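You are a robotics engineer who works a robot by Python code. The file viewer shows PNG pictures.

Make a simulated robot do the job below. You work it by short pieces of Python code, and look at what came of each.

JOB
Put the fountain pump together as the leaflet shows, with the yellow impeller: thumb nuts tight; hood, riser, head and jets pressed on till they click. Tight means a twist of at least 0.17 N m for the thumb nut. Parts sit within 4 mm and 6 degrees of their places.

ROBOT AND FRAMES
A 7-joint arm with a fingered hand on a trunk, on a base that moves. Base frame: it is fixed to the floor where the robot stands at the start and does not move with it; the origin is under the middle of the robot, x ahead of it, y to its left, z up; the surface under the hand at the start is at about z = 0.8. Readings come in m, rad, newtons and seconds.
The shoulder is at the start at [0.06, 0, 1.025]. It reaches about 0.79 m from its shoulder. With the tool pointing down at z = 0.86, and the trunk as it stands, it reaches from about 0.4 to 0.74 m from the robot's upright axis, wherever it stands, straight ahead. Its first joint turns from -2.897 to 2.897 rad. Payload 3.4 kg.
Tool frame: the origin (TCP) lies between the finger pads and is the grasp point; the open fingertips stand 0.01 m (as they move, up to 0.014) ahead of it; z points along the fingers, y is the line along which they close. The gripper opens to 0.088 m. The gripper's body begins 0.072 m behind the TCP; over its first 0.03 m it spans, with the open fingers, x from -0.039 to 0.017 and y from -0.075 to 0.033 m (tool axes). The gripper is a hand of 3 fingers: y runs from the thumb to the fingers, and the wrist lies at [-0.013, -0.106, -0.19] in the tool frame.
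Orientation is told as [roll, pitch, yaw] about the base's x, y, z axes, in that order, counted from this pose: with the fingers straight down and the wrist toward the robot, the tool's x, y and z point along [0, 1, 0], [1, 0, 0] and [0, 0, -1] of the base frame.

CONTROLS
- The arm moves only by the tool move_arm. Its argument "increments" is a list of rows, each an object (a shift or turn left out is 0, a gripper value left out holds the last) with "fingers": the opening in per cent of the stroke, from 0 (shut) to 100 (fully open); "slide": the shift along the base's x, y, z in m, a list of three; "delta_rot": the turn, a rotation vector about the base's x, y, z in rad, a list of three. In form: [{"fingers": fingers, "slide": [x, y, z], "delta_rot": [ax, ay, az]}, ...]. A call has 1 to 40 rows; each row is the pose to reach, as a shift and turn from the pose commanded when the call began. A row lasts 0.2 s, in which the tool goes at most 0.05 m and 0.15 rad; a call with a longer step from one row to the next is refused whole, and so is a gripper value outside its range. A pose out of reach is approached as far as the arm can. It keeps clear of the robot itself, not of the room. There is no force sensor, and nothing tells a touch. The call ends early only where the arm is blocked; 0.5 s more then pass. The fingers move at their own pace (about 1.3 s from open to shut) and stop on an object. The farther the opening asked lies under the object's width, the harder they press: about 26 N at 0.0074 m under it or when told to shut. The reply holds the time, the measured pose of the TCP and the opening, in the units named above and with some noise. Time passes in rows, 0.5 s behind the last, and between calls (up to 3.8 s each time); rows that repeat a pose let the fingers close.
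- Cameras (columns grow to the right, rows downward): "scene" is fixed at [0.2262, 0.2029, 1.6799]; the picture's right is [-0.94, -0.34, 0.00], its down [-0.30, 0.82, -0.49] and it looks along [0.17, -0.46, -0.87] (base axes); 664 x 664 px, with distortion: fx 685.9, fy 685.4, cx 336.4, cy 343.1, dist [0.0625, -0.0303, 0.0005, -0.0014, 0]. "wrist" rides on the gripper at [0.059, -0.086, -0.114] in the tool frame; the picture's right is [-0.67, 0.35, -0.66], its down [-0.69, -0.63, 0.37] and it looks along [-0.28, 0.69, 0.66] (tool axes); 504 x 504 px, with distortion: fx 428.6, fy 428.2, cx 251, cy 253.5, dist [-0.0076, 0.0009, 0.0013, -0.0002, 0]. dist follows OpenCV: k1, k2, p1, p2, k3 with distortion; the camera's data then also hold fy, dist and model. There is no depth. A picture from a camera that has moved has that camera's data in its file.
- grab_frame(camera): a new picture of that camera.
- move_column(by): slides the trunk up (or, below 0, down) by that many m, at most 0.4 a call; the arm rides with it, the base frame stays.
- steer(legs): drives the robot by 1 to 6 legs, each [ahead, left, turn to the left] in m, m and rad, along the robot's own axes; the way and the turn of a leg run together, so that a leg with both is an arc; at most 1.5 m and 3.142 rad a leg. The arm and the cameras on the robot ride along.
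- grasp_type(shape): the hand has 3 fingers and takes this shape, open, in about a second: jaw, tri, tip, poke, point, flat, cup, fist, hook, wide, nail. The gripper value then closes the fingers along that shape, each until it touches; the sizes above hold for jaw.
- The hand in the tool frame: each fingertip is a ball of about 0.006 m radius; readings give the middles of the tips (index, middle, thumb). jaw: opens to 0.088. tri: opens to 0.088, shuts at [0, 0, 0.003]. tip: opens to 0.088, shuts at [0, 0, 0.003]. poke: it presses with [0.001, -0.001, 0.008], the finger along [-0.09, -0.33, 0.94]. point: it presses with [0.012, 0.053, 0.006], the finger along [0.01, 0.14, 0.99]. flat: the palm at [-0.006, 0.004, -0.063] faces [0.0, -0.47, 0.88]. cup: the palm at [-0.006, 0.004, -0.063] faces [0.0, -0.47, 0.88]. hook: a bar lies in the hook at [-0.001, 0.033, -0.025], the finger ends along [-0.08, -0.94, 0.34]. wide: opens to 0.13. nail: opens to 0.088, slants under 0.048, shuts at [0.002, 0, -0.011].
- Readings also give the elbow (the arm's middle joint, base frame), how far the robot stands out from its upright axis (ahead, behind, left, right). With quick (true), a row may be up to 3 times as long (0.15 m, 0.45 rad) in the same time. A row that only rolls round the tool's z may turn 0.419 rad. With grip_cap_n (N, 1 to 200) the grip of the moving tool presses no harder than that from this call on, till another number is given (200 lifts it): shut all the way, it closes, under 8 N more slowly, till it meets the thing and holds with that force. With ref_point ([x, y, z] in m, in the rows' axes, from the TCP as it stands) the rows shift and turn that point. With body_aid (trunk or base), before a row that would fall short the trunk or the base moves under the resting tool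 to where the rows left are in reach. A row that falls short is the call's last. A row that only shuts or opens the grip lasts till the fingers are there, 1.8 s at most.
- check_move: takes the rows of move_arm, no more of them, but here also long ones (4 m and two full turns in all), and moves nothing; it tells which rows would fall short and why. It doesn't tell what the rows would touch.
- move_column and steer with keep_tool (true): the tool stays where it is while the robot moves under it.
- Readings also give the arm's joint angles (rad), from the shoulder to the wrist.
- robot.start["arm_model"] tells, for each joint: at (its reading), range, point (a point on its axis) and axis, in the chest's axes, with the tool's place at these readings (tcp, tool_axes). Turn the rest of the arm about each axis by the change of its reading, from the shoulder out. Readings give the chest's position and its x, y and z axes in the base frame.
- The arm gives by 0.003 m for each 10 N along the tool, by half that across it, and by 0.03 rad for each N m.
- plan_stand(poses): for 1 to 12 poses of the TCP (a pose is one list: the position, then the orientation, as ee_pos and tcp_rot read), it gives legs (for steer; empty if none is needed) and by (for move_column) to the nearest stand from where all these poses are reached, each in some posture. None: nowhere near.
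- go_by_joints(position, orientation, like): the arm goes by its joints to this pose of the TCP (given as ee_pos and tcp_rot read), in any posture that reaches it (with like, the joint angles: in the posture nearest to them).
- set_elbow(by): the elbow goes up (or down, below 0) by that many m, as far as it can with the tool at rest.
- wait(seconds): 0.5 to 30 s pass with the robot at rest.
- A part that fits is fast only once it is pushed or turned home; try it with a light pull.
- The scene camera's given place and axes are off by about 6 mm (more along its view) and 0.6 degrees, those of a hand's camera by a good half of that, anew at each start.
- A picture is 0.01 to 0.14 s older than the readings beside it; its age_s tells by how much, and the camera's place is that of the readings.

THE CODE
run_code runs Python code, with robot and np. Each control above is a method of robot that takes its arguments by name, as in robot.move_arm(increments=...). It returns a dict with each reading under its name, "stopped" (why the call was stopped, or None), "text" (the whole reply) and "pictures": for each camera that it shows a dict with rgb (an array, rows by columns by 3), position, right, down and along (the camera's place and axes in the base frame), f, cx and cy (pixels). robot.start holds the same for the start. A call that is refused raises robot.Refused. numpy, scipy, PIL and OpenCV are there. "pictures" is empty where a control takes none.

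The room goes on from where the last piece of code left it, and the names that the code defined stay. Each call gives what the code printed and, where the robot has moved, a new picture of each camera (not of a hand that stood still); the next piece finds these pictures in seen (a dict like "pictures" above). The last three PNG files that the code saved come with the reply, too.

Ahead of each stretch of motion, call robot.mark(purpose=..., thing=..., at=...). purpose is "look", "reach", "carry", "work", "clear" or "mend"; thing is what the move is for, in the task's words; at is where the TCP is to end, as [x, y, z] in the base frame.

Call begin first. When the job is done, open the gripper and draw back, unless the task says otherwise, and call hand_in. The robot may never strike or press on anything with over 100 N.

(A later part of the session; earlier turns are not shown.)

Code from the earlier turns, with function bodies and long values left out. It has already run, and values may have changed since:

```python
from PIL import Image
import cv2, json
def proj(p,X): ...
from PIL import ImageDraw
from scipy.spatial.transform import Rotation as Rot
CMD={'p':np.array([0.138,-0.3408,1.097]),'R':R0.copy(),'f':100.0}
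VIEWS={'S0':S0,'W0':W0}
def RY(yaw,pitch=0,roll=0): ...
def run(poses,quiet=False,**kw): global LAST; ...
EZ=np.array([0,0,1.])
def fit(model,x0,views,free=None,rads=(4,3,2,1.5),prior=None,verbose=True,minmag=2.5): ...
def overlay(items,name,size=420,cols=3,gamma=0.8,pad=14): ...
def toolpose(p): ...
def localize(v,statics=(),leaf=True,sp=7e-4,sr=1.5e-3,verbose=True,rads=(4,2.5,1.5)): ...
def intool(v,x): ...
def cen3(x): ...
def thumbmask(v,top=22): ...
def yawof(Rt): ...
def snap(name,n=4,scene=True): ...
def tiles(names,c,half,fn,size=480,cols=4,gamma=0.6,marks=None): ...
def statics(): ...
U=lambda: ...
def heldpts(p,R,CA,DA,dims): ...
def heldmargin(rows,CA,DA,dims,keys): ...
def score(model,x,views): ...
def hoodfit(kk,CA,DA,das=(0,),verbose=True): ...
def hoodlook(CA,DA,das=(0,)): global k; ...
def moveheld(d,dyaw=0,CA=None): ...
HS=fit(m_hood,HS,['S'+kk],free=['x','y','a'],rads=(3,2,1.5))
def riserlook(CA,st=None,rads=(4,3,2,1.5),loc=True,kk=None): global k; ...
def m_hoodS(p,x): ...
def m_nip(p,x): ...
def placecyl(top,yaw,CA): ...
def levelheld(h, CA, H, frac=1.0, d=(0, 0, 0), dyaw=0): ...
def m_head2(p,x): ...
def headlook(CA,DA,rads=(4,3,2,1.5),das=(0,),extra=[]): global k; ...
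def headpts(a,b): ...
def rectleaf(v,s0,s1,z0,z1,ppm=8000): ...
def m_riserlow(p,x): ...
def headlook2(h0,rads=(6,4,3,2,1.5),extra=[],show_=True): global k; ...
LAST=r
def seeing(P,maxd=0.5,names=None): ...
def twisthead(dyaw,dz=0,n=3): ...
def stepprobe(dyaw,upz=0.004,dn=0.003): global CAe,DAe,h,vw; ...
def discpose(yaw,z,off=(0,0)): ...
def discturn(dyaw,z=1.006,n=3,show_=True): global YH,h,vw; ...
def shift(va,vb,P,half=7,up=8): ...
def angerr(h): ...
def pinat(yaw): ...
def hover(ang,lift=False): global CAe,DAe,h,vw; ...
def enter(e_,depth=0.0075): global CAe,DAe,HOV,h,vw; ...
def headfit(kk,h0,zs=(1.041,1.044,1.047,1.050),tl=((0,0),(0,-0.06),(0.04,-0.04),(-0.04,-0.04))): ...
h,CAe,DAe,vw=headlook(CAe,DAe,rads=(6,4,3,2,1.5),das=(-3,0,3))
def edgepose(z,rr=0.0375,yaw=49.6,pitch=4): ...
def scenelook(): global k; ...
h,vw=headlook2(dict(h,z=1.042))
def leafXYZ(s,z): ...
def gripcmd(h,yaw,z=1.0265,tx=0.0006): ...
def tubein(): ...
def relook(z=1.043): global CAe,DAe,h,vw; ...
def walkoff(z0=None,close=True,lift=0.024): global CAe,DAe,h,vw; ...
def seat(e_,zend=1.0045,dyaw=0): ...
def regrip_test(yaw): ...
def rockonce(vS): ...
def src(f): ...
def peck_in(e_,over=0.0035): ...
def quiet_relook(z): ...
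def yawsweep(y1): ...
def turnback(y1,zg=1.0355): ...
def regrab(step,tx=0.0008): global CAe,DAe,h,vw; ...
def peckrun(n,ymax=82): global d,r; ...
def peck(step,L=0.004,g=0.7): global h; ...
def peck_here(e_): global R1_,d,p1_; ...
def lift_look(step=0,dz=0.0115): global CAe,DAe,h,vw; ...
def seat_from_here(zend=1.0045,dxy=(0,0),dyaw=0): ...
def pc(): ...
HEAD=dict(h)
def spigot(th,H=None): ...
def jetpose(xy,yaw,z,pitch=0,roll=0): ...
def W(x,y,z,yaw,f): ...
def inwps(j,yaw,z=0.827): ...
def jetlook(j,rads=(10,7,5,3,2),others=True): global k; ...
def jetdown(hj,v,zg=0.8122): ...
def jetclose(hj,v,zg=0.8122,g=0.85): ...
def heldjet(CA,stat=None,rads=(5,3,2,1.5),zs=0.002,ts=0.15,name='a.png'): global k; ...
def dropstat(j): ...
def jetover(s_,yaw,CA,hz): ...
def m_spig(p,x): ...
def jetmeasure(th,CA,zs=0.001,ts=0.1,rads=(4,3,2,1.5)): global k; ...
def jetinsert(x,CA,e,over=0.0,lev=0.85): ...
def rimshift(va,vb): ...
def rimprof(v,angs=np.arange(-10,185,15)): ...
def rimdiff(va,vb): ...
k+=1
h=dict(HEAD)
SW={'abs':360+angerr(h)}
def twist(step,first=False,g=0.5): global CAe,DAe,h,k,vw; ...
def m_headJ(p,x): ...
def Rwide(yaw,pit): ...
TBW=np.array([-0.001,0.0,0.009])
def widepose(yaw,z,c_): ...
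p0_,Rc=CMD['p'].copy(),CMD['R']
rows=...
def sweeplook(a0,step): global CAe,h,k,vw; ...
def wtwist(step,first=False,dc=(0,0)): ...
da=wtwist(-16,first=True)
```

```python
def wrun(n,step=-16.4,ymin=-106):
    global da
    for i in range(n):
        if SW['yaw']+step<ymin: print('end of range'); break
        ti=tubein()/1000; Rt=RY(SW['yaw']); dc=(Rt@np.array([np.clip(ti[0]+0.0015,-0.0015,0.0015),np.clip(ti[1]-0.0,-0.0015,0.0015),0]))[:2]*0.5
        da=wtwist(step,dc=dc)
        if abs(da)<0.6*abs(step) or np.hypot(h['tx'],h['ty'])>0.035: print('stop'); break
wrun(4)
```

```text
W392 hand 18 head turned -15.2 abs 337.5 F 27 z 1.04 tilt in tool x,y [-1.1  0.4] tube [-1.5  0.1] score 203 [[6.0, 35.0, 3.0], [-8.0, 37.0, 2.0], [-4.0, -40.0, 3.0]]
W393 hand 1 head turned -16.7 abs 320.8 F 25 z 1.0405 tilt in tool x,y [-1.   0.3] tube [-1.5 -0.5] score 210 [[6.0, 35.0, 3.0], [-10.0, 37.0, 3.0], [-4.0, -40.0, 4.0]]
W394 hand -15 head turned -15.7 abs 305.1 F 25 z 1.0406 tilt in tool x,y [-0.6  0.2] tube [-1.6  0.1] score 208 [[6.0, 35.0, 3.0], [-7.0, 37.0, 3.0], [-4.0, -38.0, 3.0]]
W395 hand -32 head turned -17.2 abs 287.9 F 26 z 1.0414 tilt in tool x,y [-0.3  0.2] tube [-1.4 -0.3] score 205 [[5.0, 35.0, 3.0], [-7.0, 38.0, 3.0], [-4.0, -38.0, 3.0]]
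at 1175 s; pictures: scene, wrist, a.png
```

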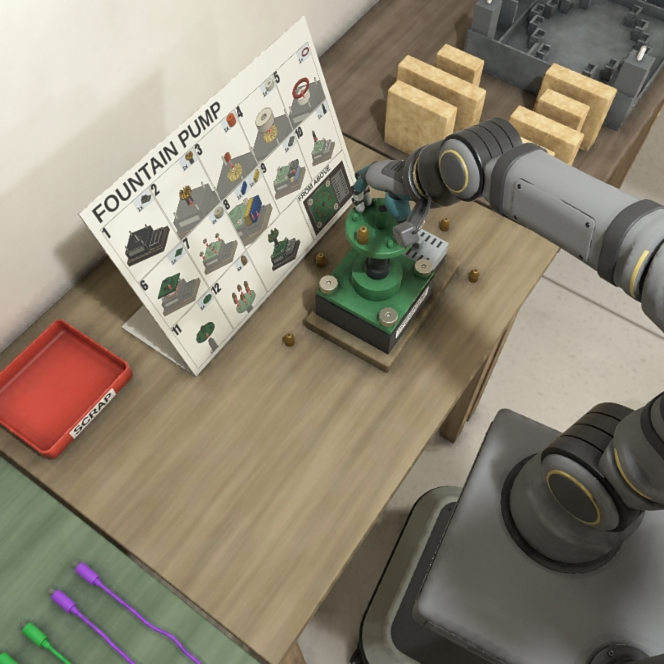

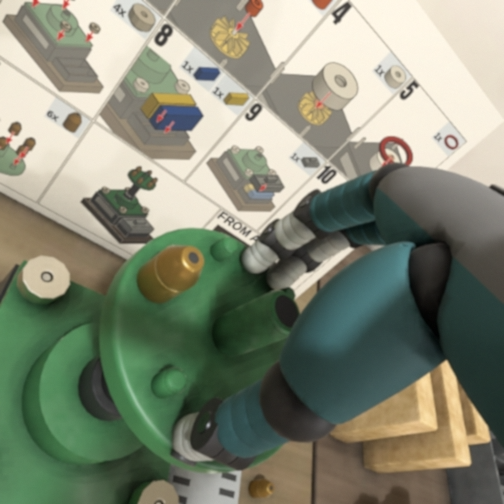

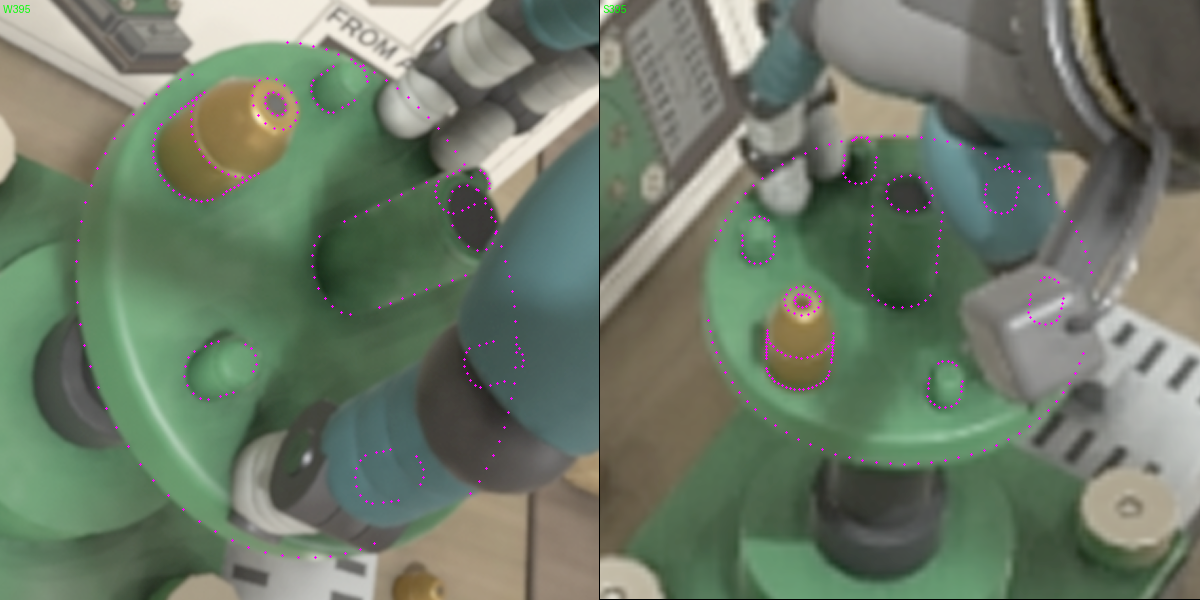

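```python
wrun(4,step=-18.4)
```

```text
W396 hand -50 head turned -17.6 abs 270.3 F 22 z 1.0413 tilt in tool x,y [-0.3  0.5] tube [-1.5 -0.5] score 177 [[5.0, 35.0, 3.0], [-8.0, 38.0, 3.0], [-4.0, -39.0, 2.0]]
W397 hand -68 head turned -18.9 abs 251.4 F 23 z 1.0416 tilt in tool x,y [0.1 0.6] tube [-1.4 -0.4] score 162 [[5.0, 36.0, 4.0], [-8.0, 38.0, 3.0], [-3.0, -40.0, 2.0]]
W398 hand -87 head turned -17.9 abs 233.5 F 25 z 1.0408 tilt in tool x,y [-0.2  0.4] tube [-1.5 -0.3] score 142 [[5.0, 35.0, 4.0], [-7.0, 38.0, 4.0], [-4.0, -39.0, 2.0]]
W399 hand -105 head turned -18.4 abs 215.1 F 27 z 1.04 tilt in tool x,y [-0.7  0.5] tube [-1.3 -0.5] score 163 [[5.0, 35.0, 4.0], [-7.0, 38.0, 4.0], [-4.0, -38.0, 2.0]]
at 1179 s; pictures: scene, wrist, a.png
```

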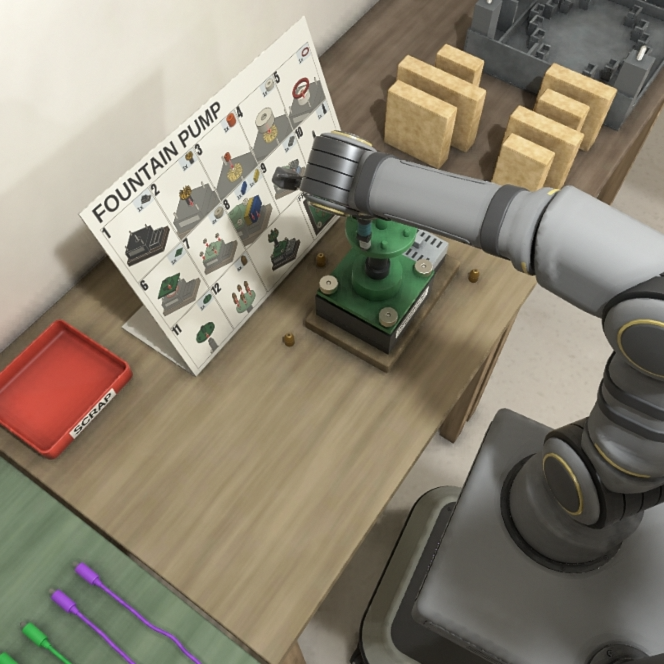

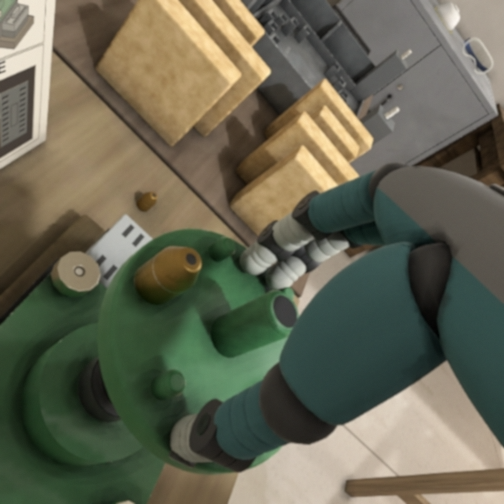

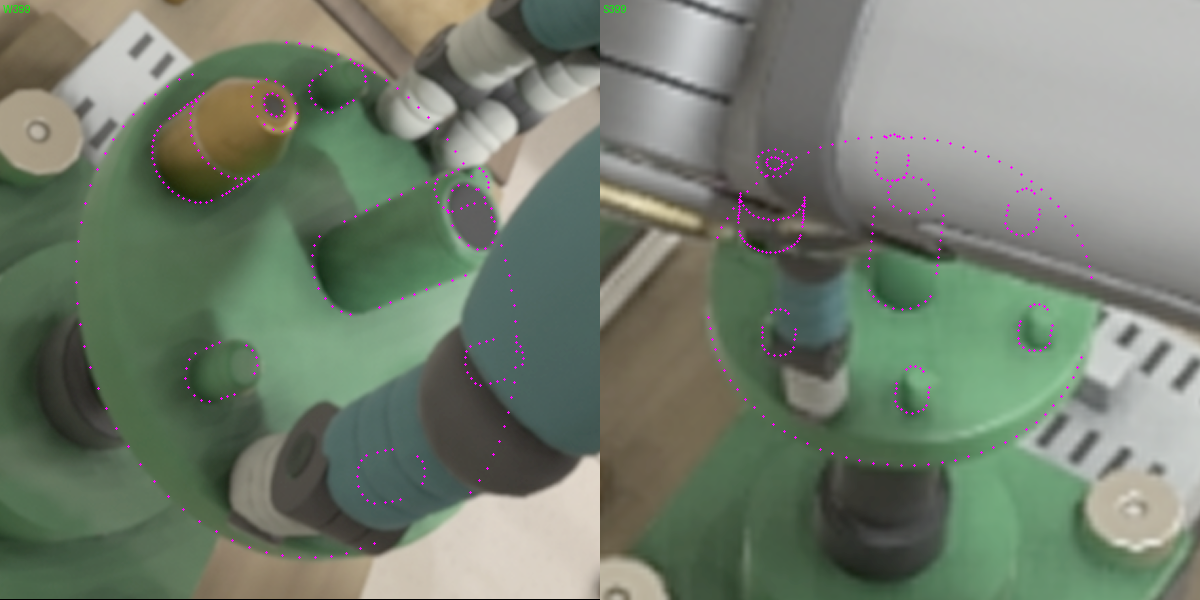

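```python
f_=SW['f']; y1=80.5; c0=SW['c'].copy(); c1=np.array([0.3654,-0.3290])-np.array([-0.0016,0.0008])
rows=[widepose(SW['yaw']+3,1.017,c0)+(f_,),widepose(SW['yaw']+6,1.028,c0)+(f_,),widepose(SW['yaw']+9,1.044,c0)+(f_,)]
ys_=np.linspace(SW['yaw']+9,y1-3,22)[1:]
rows+=[widepose(y,1.051,c0+(c1-c0)*(i+1)/21)+(f_,) for i,y in enumerate(ys_)]
rows+=[widepose(y1,1.045,c1)+(f_,),widepose(y1,1.033,c1)+(f_,),widepose(y1,1.0235,c1)+(f_,)]
r=run(rows,quiet=True); SW['yaw']=y1; SW['c']=c1; print(r['joint angles']); da=sweeplook(h['a'],0)
```

```text
[0.391, 0.44, -0.424, 1.33, 0.667, 1.868, -2.29]
W400 hand 80 head turned -0.1 abs 215.0 F -2 z 1.0406 tilt in tool x,y [0.1 0.2] tube [-0.7 -0.3] score 127 [[5.0, 37.0, 3.0], [-9.0, 37.0, 3.0], [-0.0, -37.0, 2.0]]
at 1185 s; pictures: scene, wrist, a.png
```

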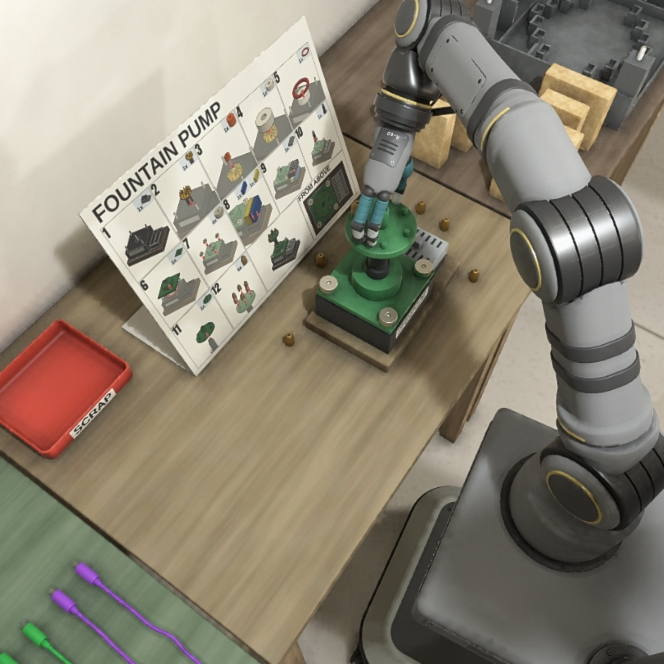

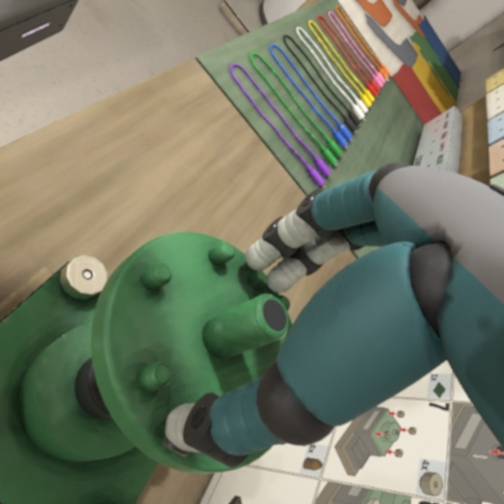

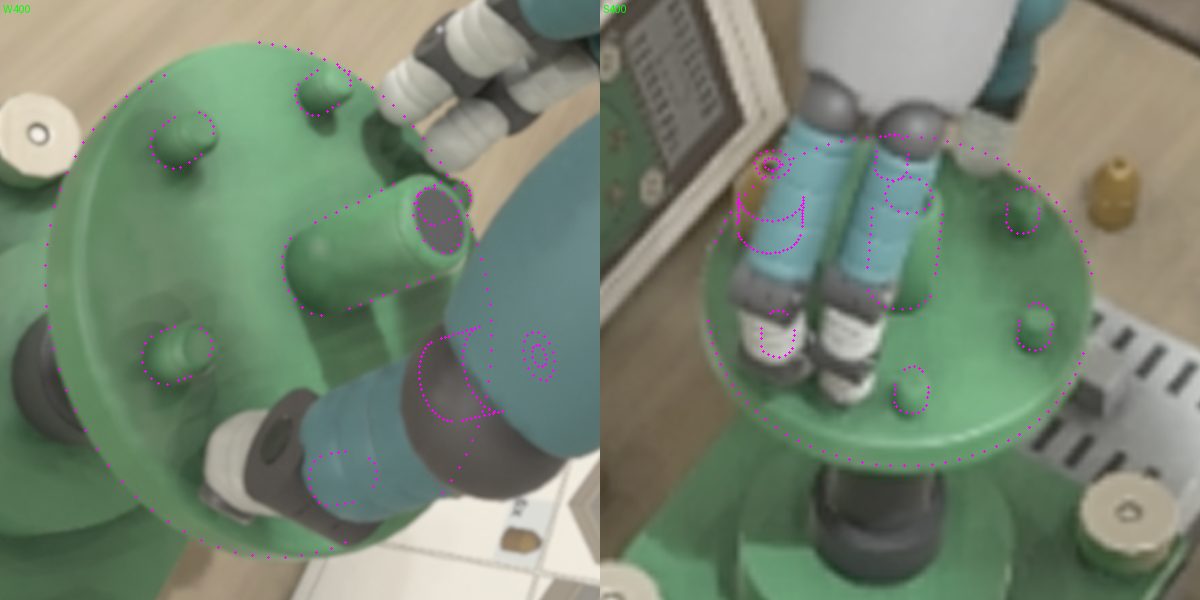

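```python
da=wtwist(-16.4,first=True)
if abs(da)>6: wrun(4,step=-18.4)
```

```text
W401 hand 64 head turned -10.8 abs 204.2 F 23 z 1.0398 tilt in tool x,y [-0.4  0.8] tube [-2.9  0. ] score 142 [[5.0, 37.0, 4.0], [-8.0, 37.0, 2.0], [-3.0, -39.0, 2.0]]
W402 hand 46 head turned -22.3 abs 181.9 F 28 z 1.04 tilt in tool x,y [-0.8  0.2] tube [-1.1  0.6] score 172 [[5.0, 37.0, 4.0], [-9.0, 39.0, 3.0], [0.0, -39.0, 2.0]]
W403 hand 27 head turned -16.8 abs 165.1 F 22 z 1.0401 tilt in tool x,y [-0.9  0.4] tube [-1.3  0.3] score 159 [[5.0, 37.0, 4.0], [-8.0, 38.0, 3.0], [0.0, -39.0, 2.0]]
W404 hand 9 head turned -17.4 abs 147.7 F 22 z 1.0406 tilt in tool x,y [-0.9  0.5] tube [-1.  0.] score 179 [[5.0, 37.0, 4.0], [-8.0, 38.0, 3.0], [0.0, -39.0, 2.0]]
W405 hand -10 head turned -18.8 abs 128.9 F 21 z 1.0411 tilt in tool x,y [-0.5  0.2] tube [-0.9  0.7] score 190 [[5.0, 37.0, 4.0], [-9.0, 38.0, 4.0], [0.0, -37.0, 2.0]]
at 1191 s; pictures: scene, wrist, a.png
```

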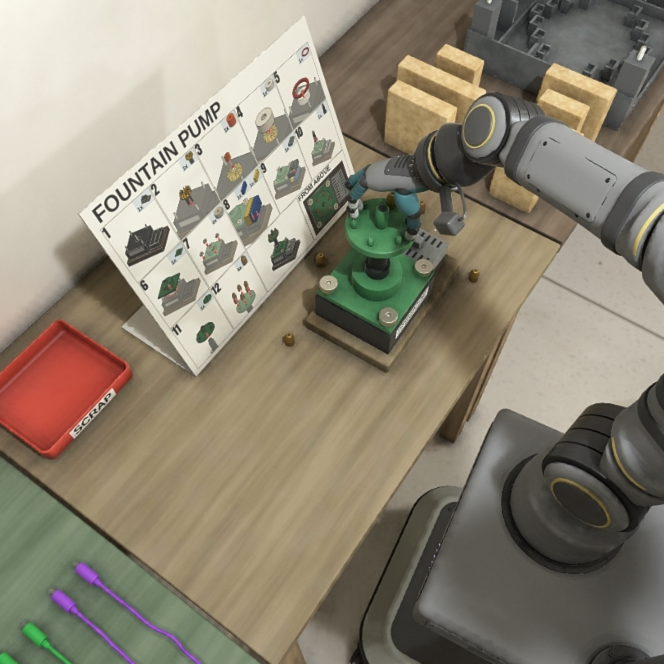

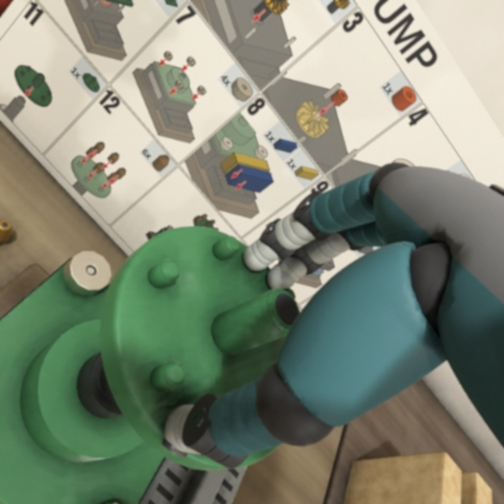

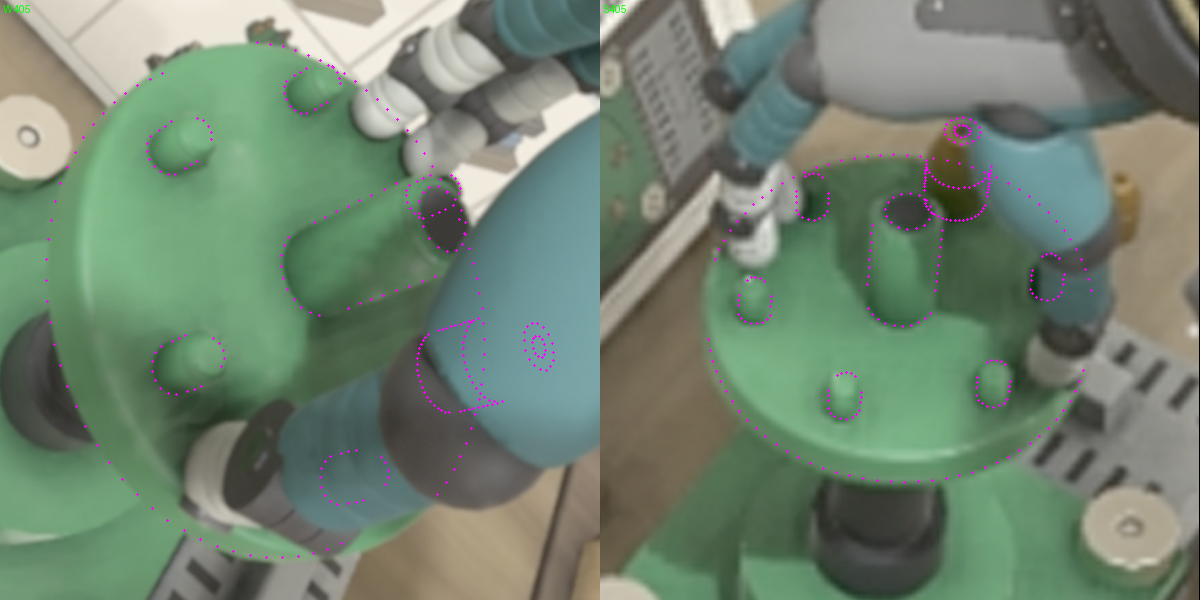

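```python
for i in range(390,406):
    rd=VIEWS['W%d'%i]['rd']; print(i,round(np.degrees(rd['tcp_rot'][2]),1),'cmd',round(np.degrees(yawof(VIEWS['W%d'%i]['cmd']['R'])),1),np.round(1000*np.array(rd['fingertips']),1).tolist(),np.round(1000*(np.array(rd['ee_pos'])-VIEWS['W%d'%i]['cmd']['p']),1))
P_=np.array([0.3656,-0.3289,0.935])
tiles(['S390','S392','S394','S395','S400','S401','S402','S403','S404','S405','W402','W404'],P_,0.024,'b.png',size=480,gamma=0.45)
```

```text
390 50.0 cmd 50.0 [[5.5, 36.7, 3.4], [-10.7, 37.4, 2.6], [0.5, -37.5, 1.8]] [-0.7  1.6 -0.8]
391 34.5 cmd 34.0 [[4.7, 37.3, 4.1], [-6.3, 37.2, 2.8], [-2.0, -39.0, 2.4]] [-3.   1.8  6.9]
392 17.9 cmd 17.6 [[6.4, 35.1, 3.0], [-8.5, 36.8, 2.3], [-4.0, -39.6, 2.7]] [-3.   1.1  8. ]
393 1.5 cmd 1.2 [[6.4, 35.1, 3.0], [-9.5, 36.9, 3.2], [-4.3, -40.5, 3.8]] [-2.   3.6  7.6]
394 -14.8 cmd -15.2 [[6.4, 35.1, 3.0], [-7.0, 36.8, 3.3], [-4.2, -37.7, 2.9]] [-2.5  3.9  7.6]
395 -31.3 cmd -31.6 [[4.7, 35.3, 3.1], [-7.4, 38.3, 2.9], [-4.2, -37.7, 2.9]] [-2.6  3.9  7.7]
396 -49.7 cmd -50.0 [[4.7, 35.3, 3.1], [-7.9, 37.7, 3.3], [-3.6, -38.7, 2.0]] [-2.1  2.8  6.5]
397 -68.2 cmd -68.4 [[5.1, 35.7, 4.3], [-8.0, 38.2, 2.8], [-2.9, -39.6, 1.6]] [-2.   2.8  6.8]
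398 -86.4 cmd -86.8 [[4.8, 34.7, 4.2], [-7.2, 37.6, 3.5], [-3.8, -39.3, 2.5]] [-1.6  1.7  7.4]
399 -104.7 cmd -105.2 [[4.8, 34.7, 4.2], [-7.2, 37.6, 3.5], [-3.5, -38.3, 2.1]] [-1.7  1.1  8.2]
400 80.4 cmd 80.5 [[5.4, 37.0, 2.6], [-9.3, 36.9, 2.8], [-0.1, -37.0, 1.5]] [-2.3  1.  -0.5]
401 64.6 cmd 64.1 [[4.8, 36.7, 4.1], [-8.1, 37.0, 2.5], [-3.0, -38.8, 1.7]] [-3.4  2.   7. ]
402 46.1 cmd 45.7 [[4.8, 36.7, 4.1], [-9.2, 39.1, 2.9], [0.4, -38.8, 2.3]] [-3.8  1.2  8.5]
403 27.5 cmd 27.3 [[4.8, 36.7, 4.1], [-8.4, 37.5, 2.7], [0.3, -39.1, 2.3]] [-2.5  2.8  6.7]
404 9.3 cmd 8.9 [[4.8, 36.7, 4.1], [-8.4, 37.5, 2.7], [0.3, -39.1, 2.3]] [-2.5  2.7  6.7]
405 -9.1 cmd -9.5 [[4.8, 36.7, 4.1], [-9.4, 38.1, 4.2], [0.4, -37.3, 2.3]] [-3.5  1.5  6.3]
at 1191 s; pictures: b.png
```

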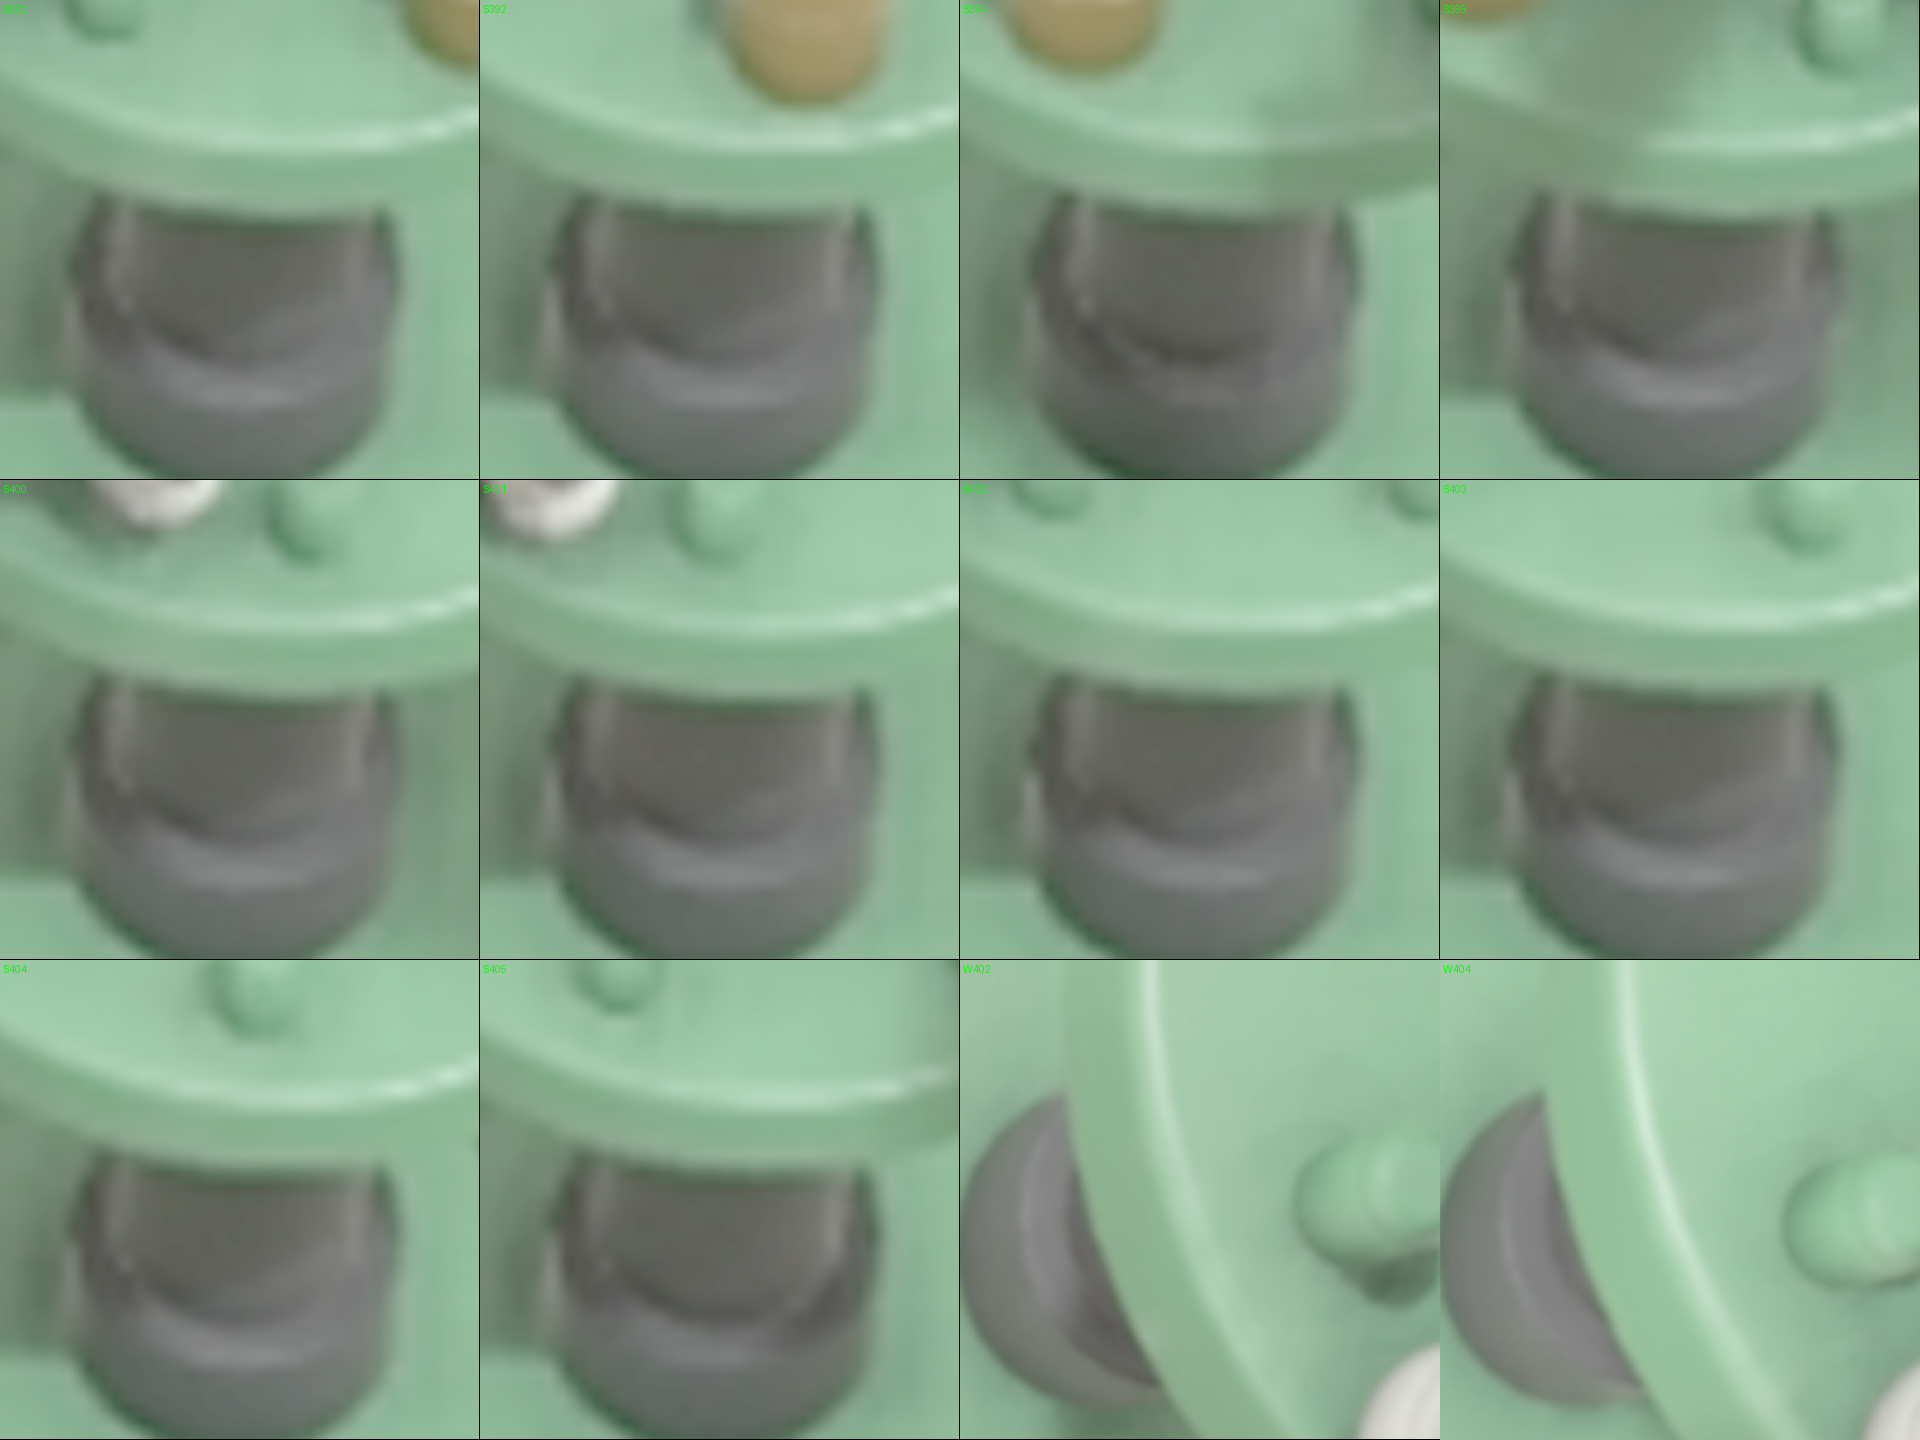

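```python
uv=proj(VIEWS['S400'],np.array([0.3656,-0.3289,0.928]))[0].astype(int); print(uv)
def crop_(v): return VIEWS[v]['rgb'][uv[1]-14:uv[1]+22,uv[0]-19:uv[0]+19].astype(np.float32).mean(2)
from scipy.ndimage import gaussian_filter
pairs=[('S388','S390'),('S390','S391'),('S391','S392'),('S392','S400'),('S400','S401'),('S401','S402'),('S402','S403'),('S403','S404'),('S392','S403'),('S390','S402')]
o=Image.new('L',(5*380,2*360))
for i,(va,vb) in enumerate(pairs):
    D_=crop_(vb)-crop_(va); D_-=gaussian_filter(D_,2.5); im=Image.fromarray(np.clip(128+D_*18,0,255).astype(np.uint8)).resize((380,360),Image.NEAREST); ImageDraw.Draw(im).text((3,3),va+'-'+vb,fill=255); o.paste(im,(380*(i%5),360*(i//5)))
    print(va,vb,'rms',round(float(D_[8:32,5:33].std()),2),shift(va,vb,np.array([0.3656,-0.3289+0.008,0.922]),12,16))
o.save('b.png')
```

```text
[377 263]
S388 S390 rms 2.57 (array([0.  , 0.06]), 0.998)
S390 S391 rms 2.21 (array([-0.06, -0.06]), 0.996)
S391 S392 rms 1.41 (array([0., 0.]), 0.997)
S392 S400 rms 2.92 (array([0.06, 0.06]), 0.996)
S400 S401 rms 2.73 (array([-0.06,  0.  ]), 0.995)
S401 S402 rms 2.43 (array([0., 0.]), 0.997)
S402 S403 rms 1.6 (array([0., 0.]), 0.998)
S403 S404 rms 1.55 (array([0., 0.]), 0.998)
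S392 S403 rms 1.67 (array([0., 0.]), 0.997)
S390 S402 rms 1.78 (array([-0.06,  0.  ]), 0.996)
at 1191 s; pictures: b.png
```

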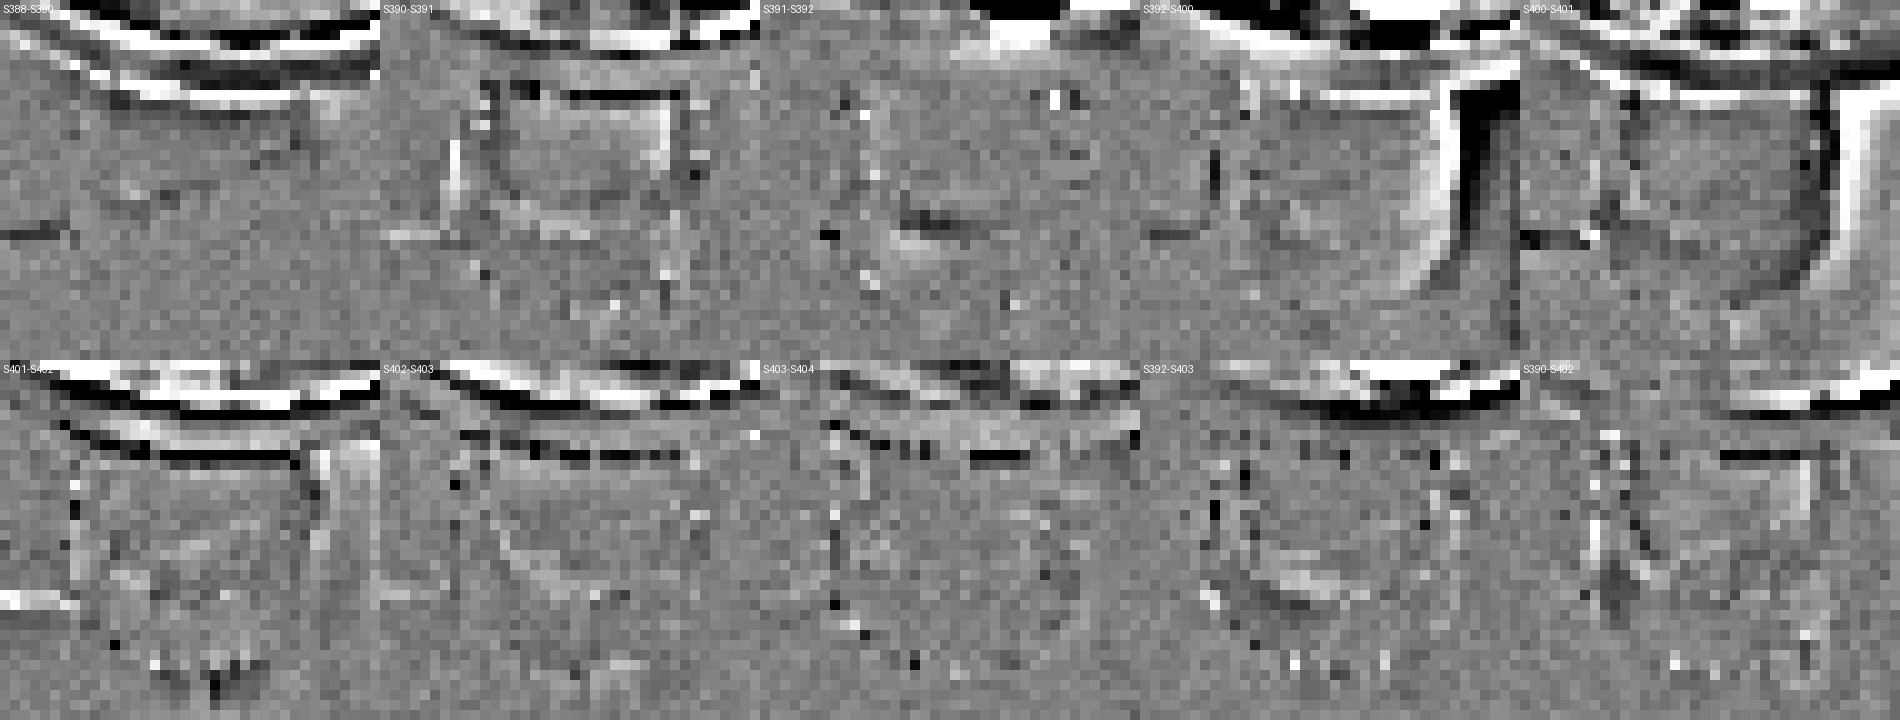

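```python
wrun(3,step=-18.4)
rem=60.3-SW['abs']; print('rest',rem)
if -20<rem<-5: da=wtwist(rem)
print(angerr(h))
```

```text
W406 hand -28 head turned -18.4 abs 110.5 F 27 z 1.0414 tilt in tool x,y [-0.   0.4] tube [-0.8  0.5] score 180 [[5.0, 37.0, 3.0], [-9.0, 39.0, 4.0], [0.0, -37.0, 2.0]]
W407 hand -46 head turned -17.8 abs 92.7 F 21 z 1.042 tilt in tool x,y [0.1 0.6] tube [-1.4 -0.3] score 169 [[5.0, 37.0, 3.0], [-9.0, 39.0, 4.0], [-2.0, -39.0, 2.0]]
W408 hand -65 head turned -18.7 abs 74.0 F 22 z 1.0416 tilt in tool x,y [0.6 0.4] tube [-1.   0.1] score 146 [[5.0, 37.0, 3.0], [-9.0, 39.0, 4.0], [-0.0, -38.0, 4.0]]
rest -13.660096536156743
W409 hand -78 head turned -14.1 abs 59.9 F 22 z 1.0417 tilt in tool x,y [0.6 0.2] tube [-1.1 -0. ] score 126 [[5.0, 37.0, 3.0], [-9.0, 39.0, 4.0], [-0.0, -39.0, 3.0]]
-0.11695207381765726
at 1196 s; pictures: scene, wrist, a.png
```

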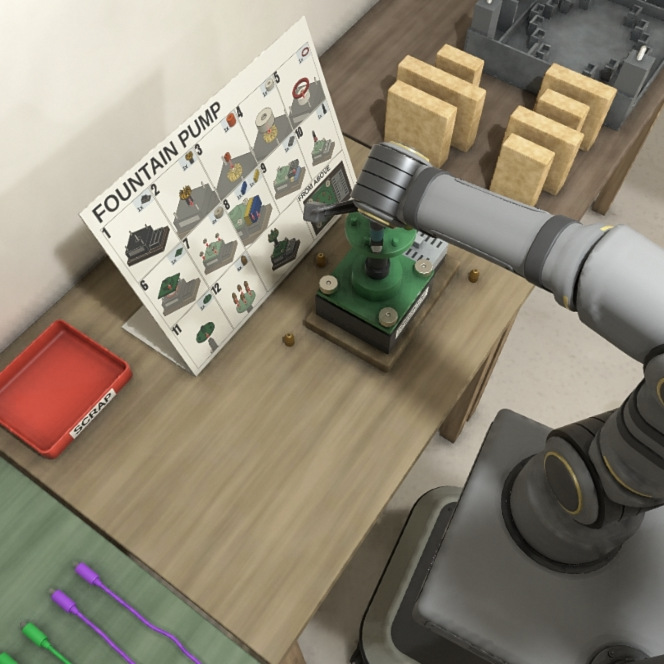

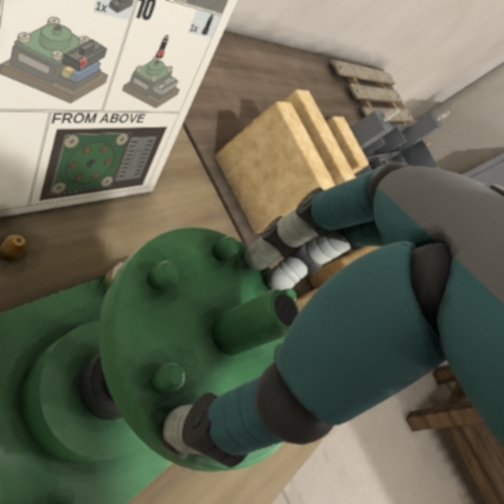

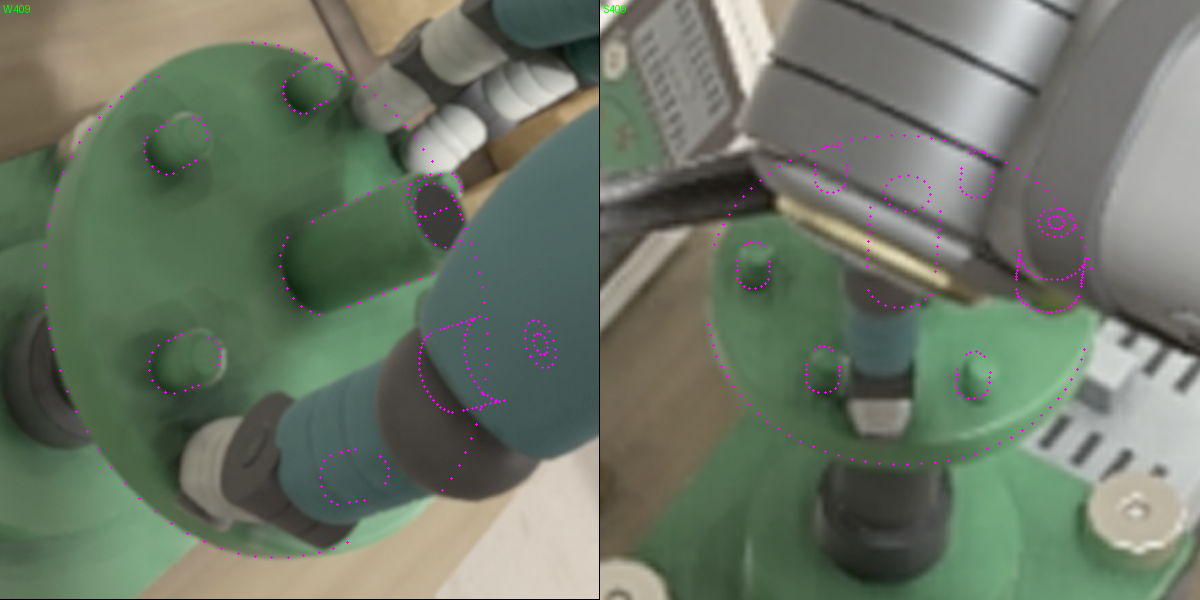

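```python
robot.mark(purpose='work',thing='head (check that it is fast)',at=[0.365,-0.329,1.019])
vS_a='S'+vw[1:]; h_a=dict(h); SW['pit']=3.9
r=run([widepose(SW['yaw'],SW['z']+0.0008,SW['c'])+(SW['f'],)]*2,quiet=True); da=sweeplook(h['a'],0)
print('tilt change',np.round(np.degrees([h['tx']-h_a['tx'],h['ty']-h_a['ty']]),2),'top',np.round(1000*(cen3(h)-cen3(h_a)),2)); print(rimdiff(vS_a,'S'+vw[1:])); print('riser',shift(vS_a,'S'+vw[1:],np.array([0.3656,-0.3289+0.008,0.922]),12,16))
```

```text
W410 hand -78 head turned -2.4 abs 57.5 F 26 z 1.0418 tilt in tool x,y [ 0.7 -0.8] tube [-0.7  0.2] score 120 [[5.0, 37.0, 3.0], [-10.0, 37.0, 4.0], [2.0, -38.0, 3.0]]
tilt change [-0.11  0.92] top [-0.25  1.2   0.17]
[ 1.8  0.1 -0.1  0.3  0.9 -0.4  0.4  0.6  0.5  0.4  0.4  0.   0.1]
riser (array([-0.12, -0.12]), 0.951)
at 1197 s; pictures: scene, wrist, a.png
```

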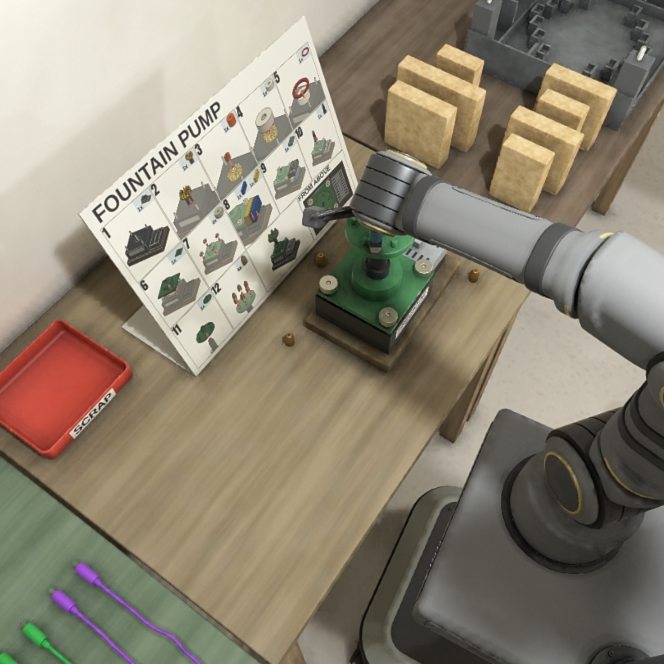

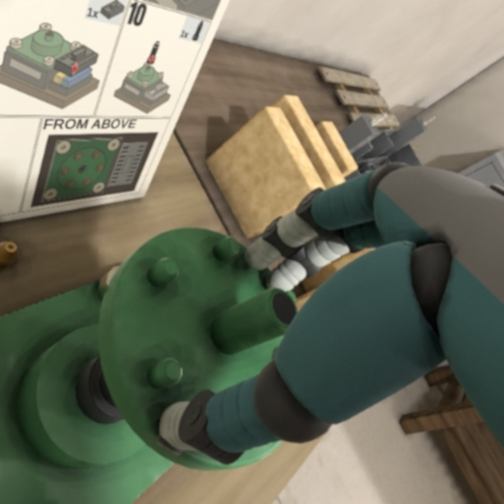

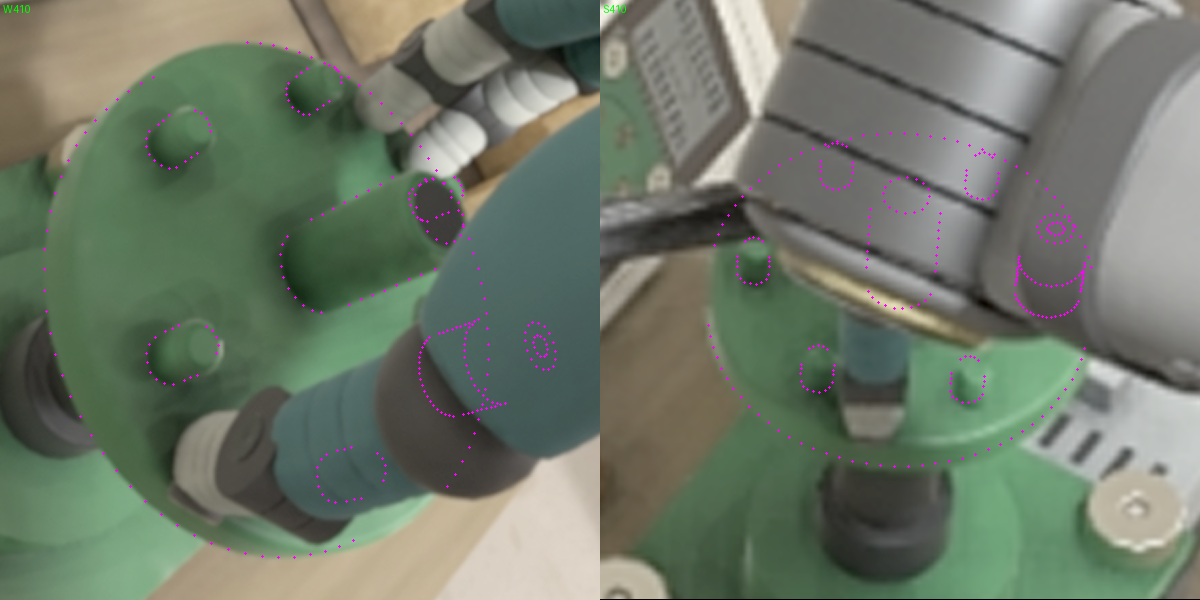

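```python
SW['pit']=1.2; f_=SW['f']; c_=SW['c']
pg,Rg=gripcmd(dict(HEAD,tx=0,ty=0),-38,1.0255,0.0008); pg[:2]+=np.array([0.0006,-0.0006])
rows=[widepose(SW['yaw']+0.5,SW['z'],c_)+(f_,),widepose(SW['yaw']+1.5,1.016,c_)+(f_,),widepose(SW['yaw']+1.5,1.031,c_)+(f_,),widepose(-72,1.034,c_)+(48,),widepose(-65,1.034,c_)+(26,)]+[(np.r_[pg[:2],z_],RY(y_),26) for y_,z_ in ((-57,1.033),(-49,1.031),(-42,1.028),(-38,1.0255))]
r=run(rows,quiet=True); SW['yaw']=-38; da=sweeplook(h['a'],0); print(angerr(h))
```

```text
W411 hand -38 head turned 0.8 abs 58.3 F -3 z 1.0419 tilt in tool x,y [ 0.3 -0. ] tube [ 2.4 -3.1] score 182 [[5.0, 15.0, 3.0], [-9.0, 19.0, 3.0], [-0.0, -18.0, 3.0]]
-1.725604437378209
at 1199 s; pictures: scene, wrist, a.png
```

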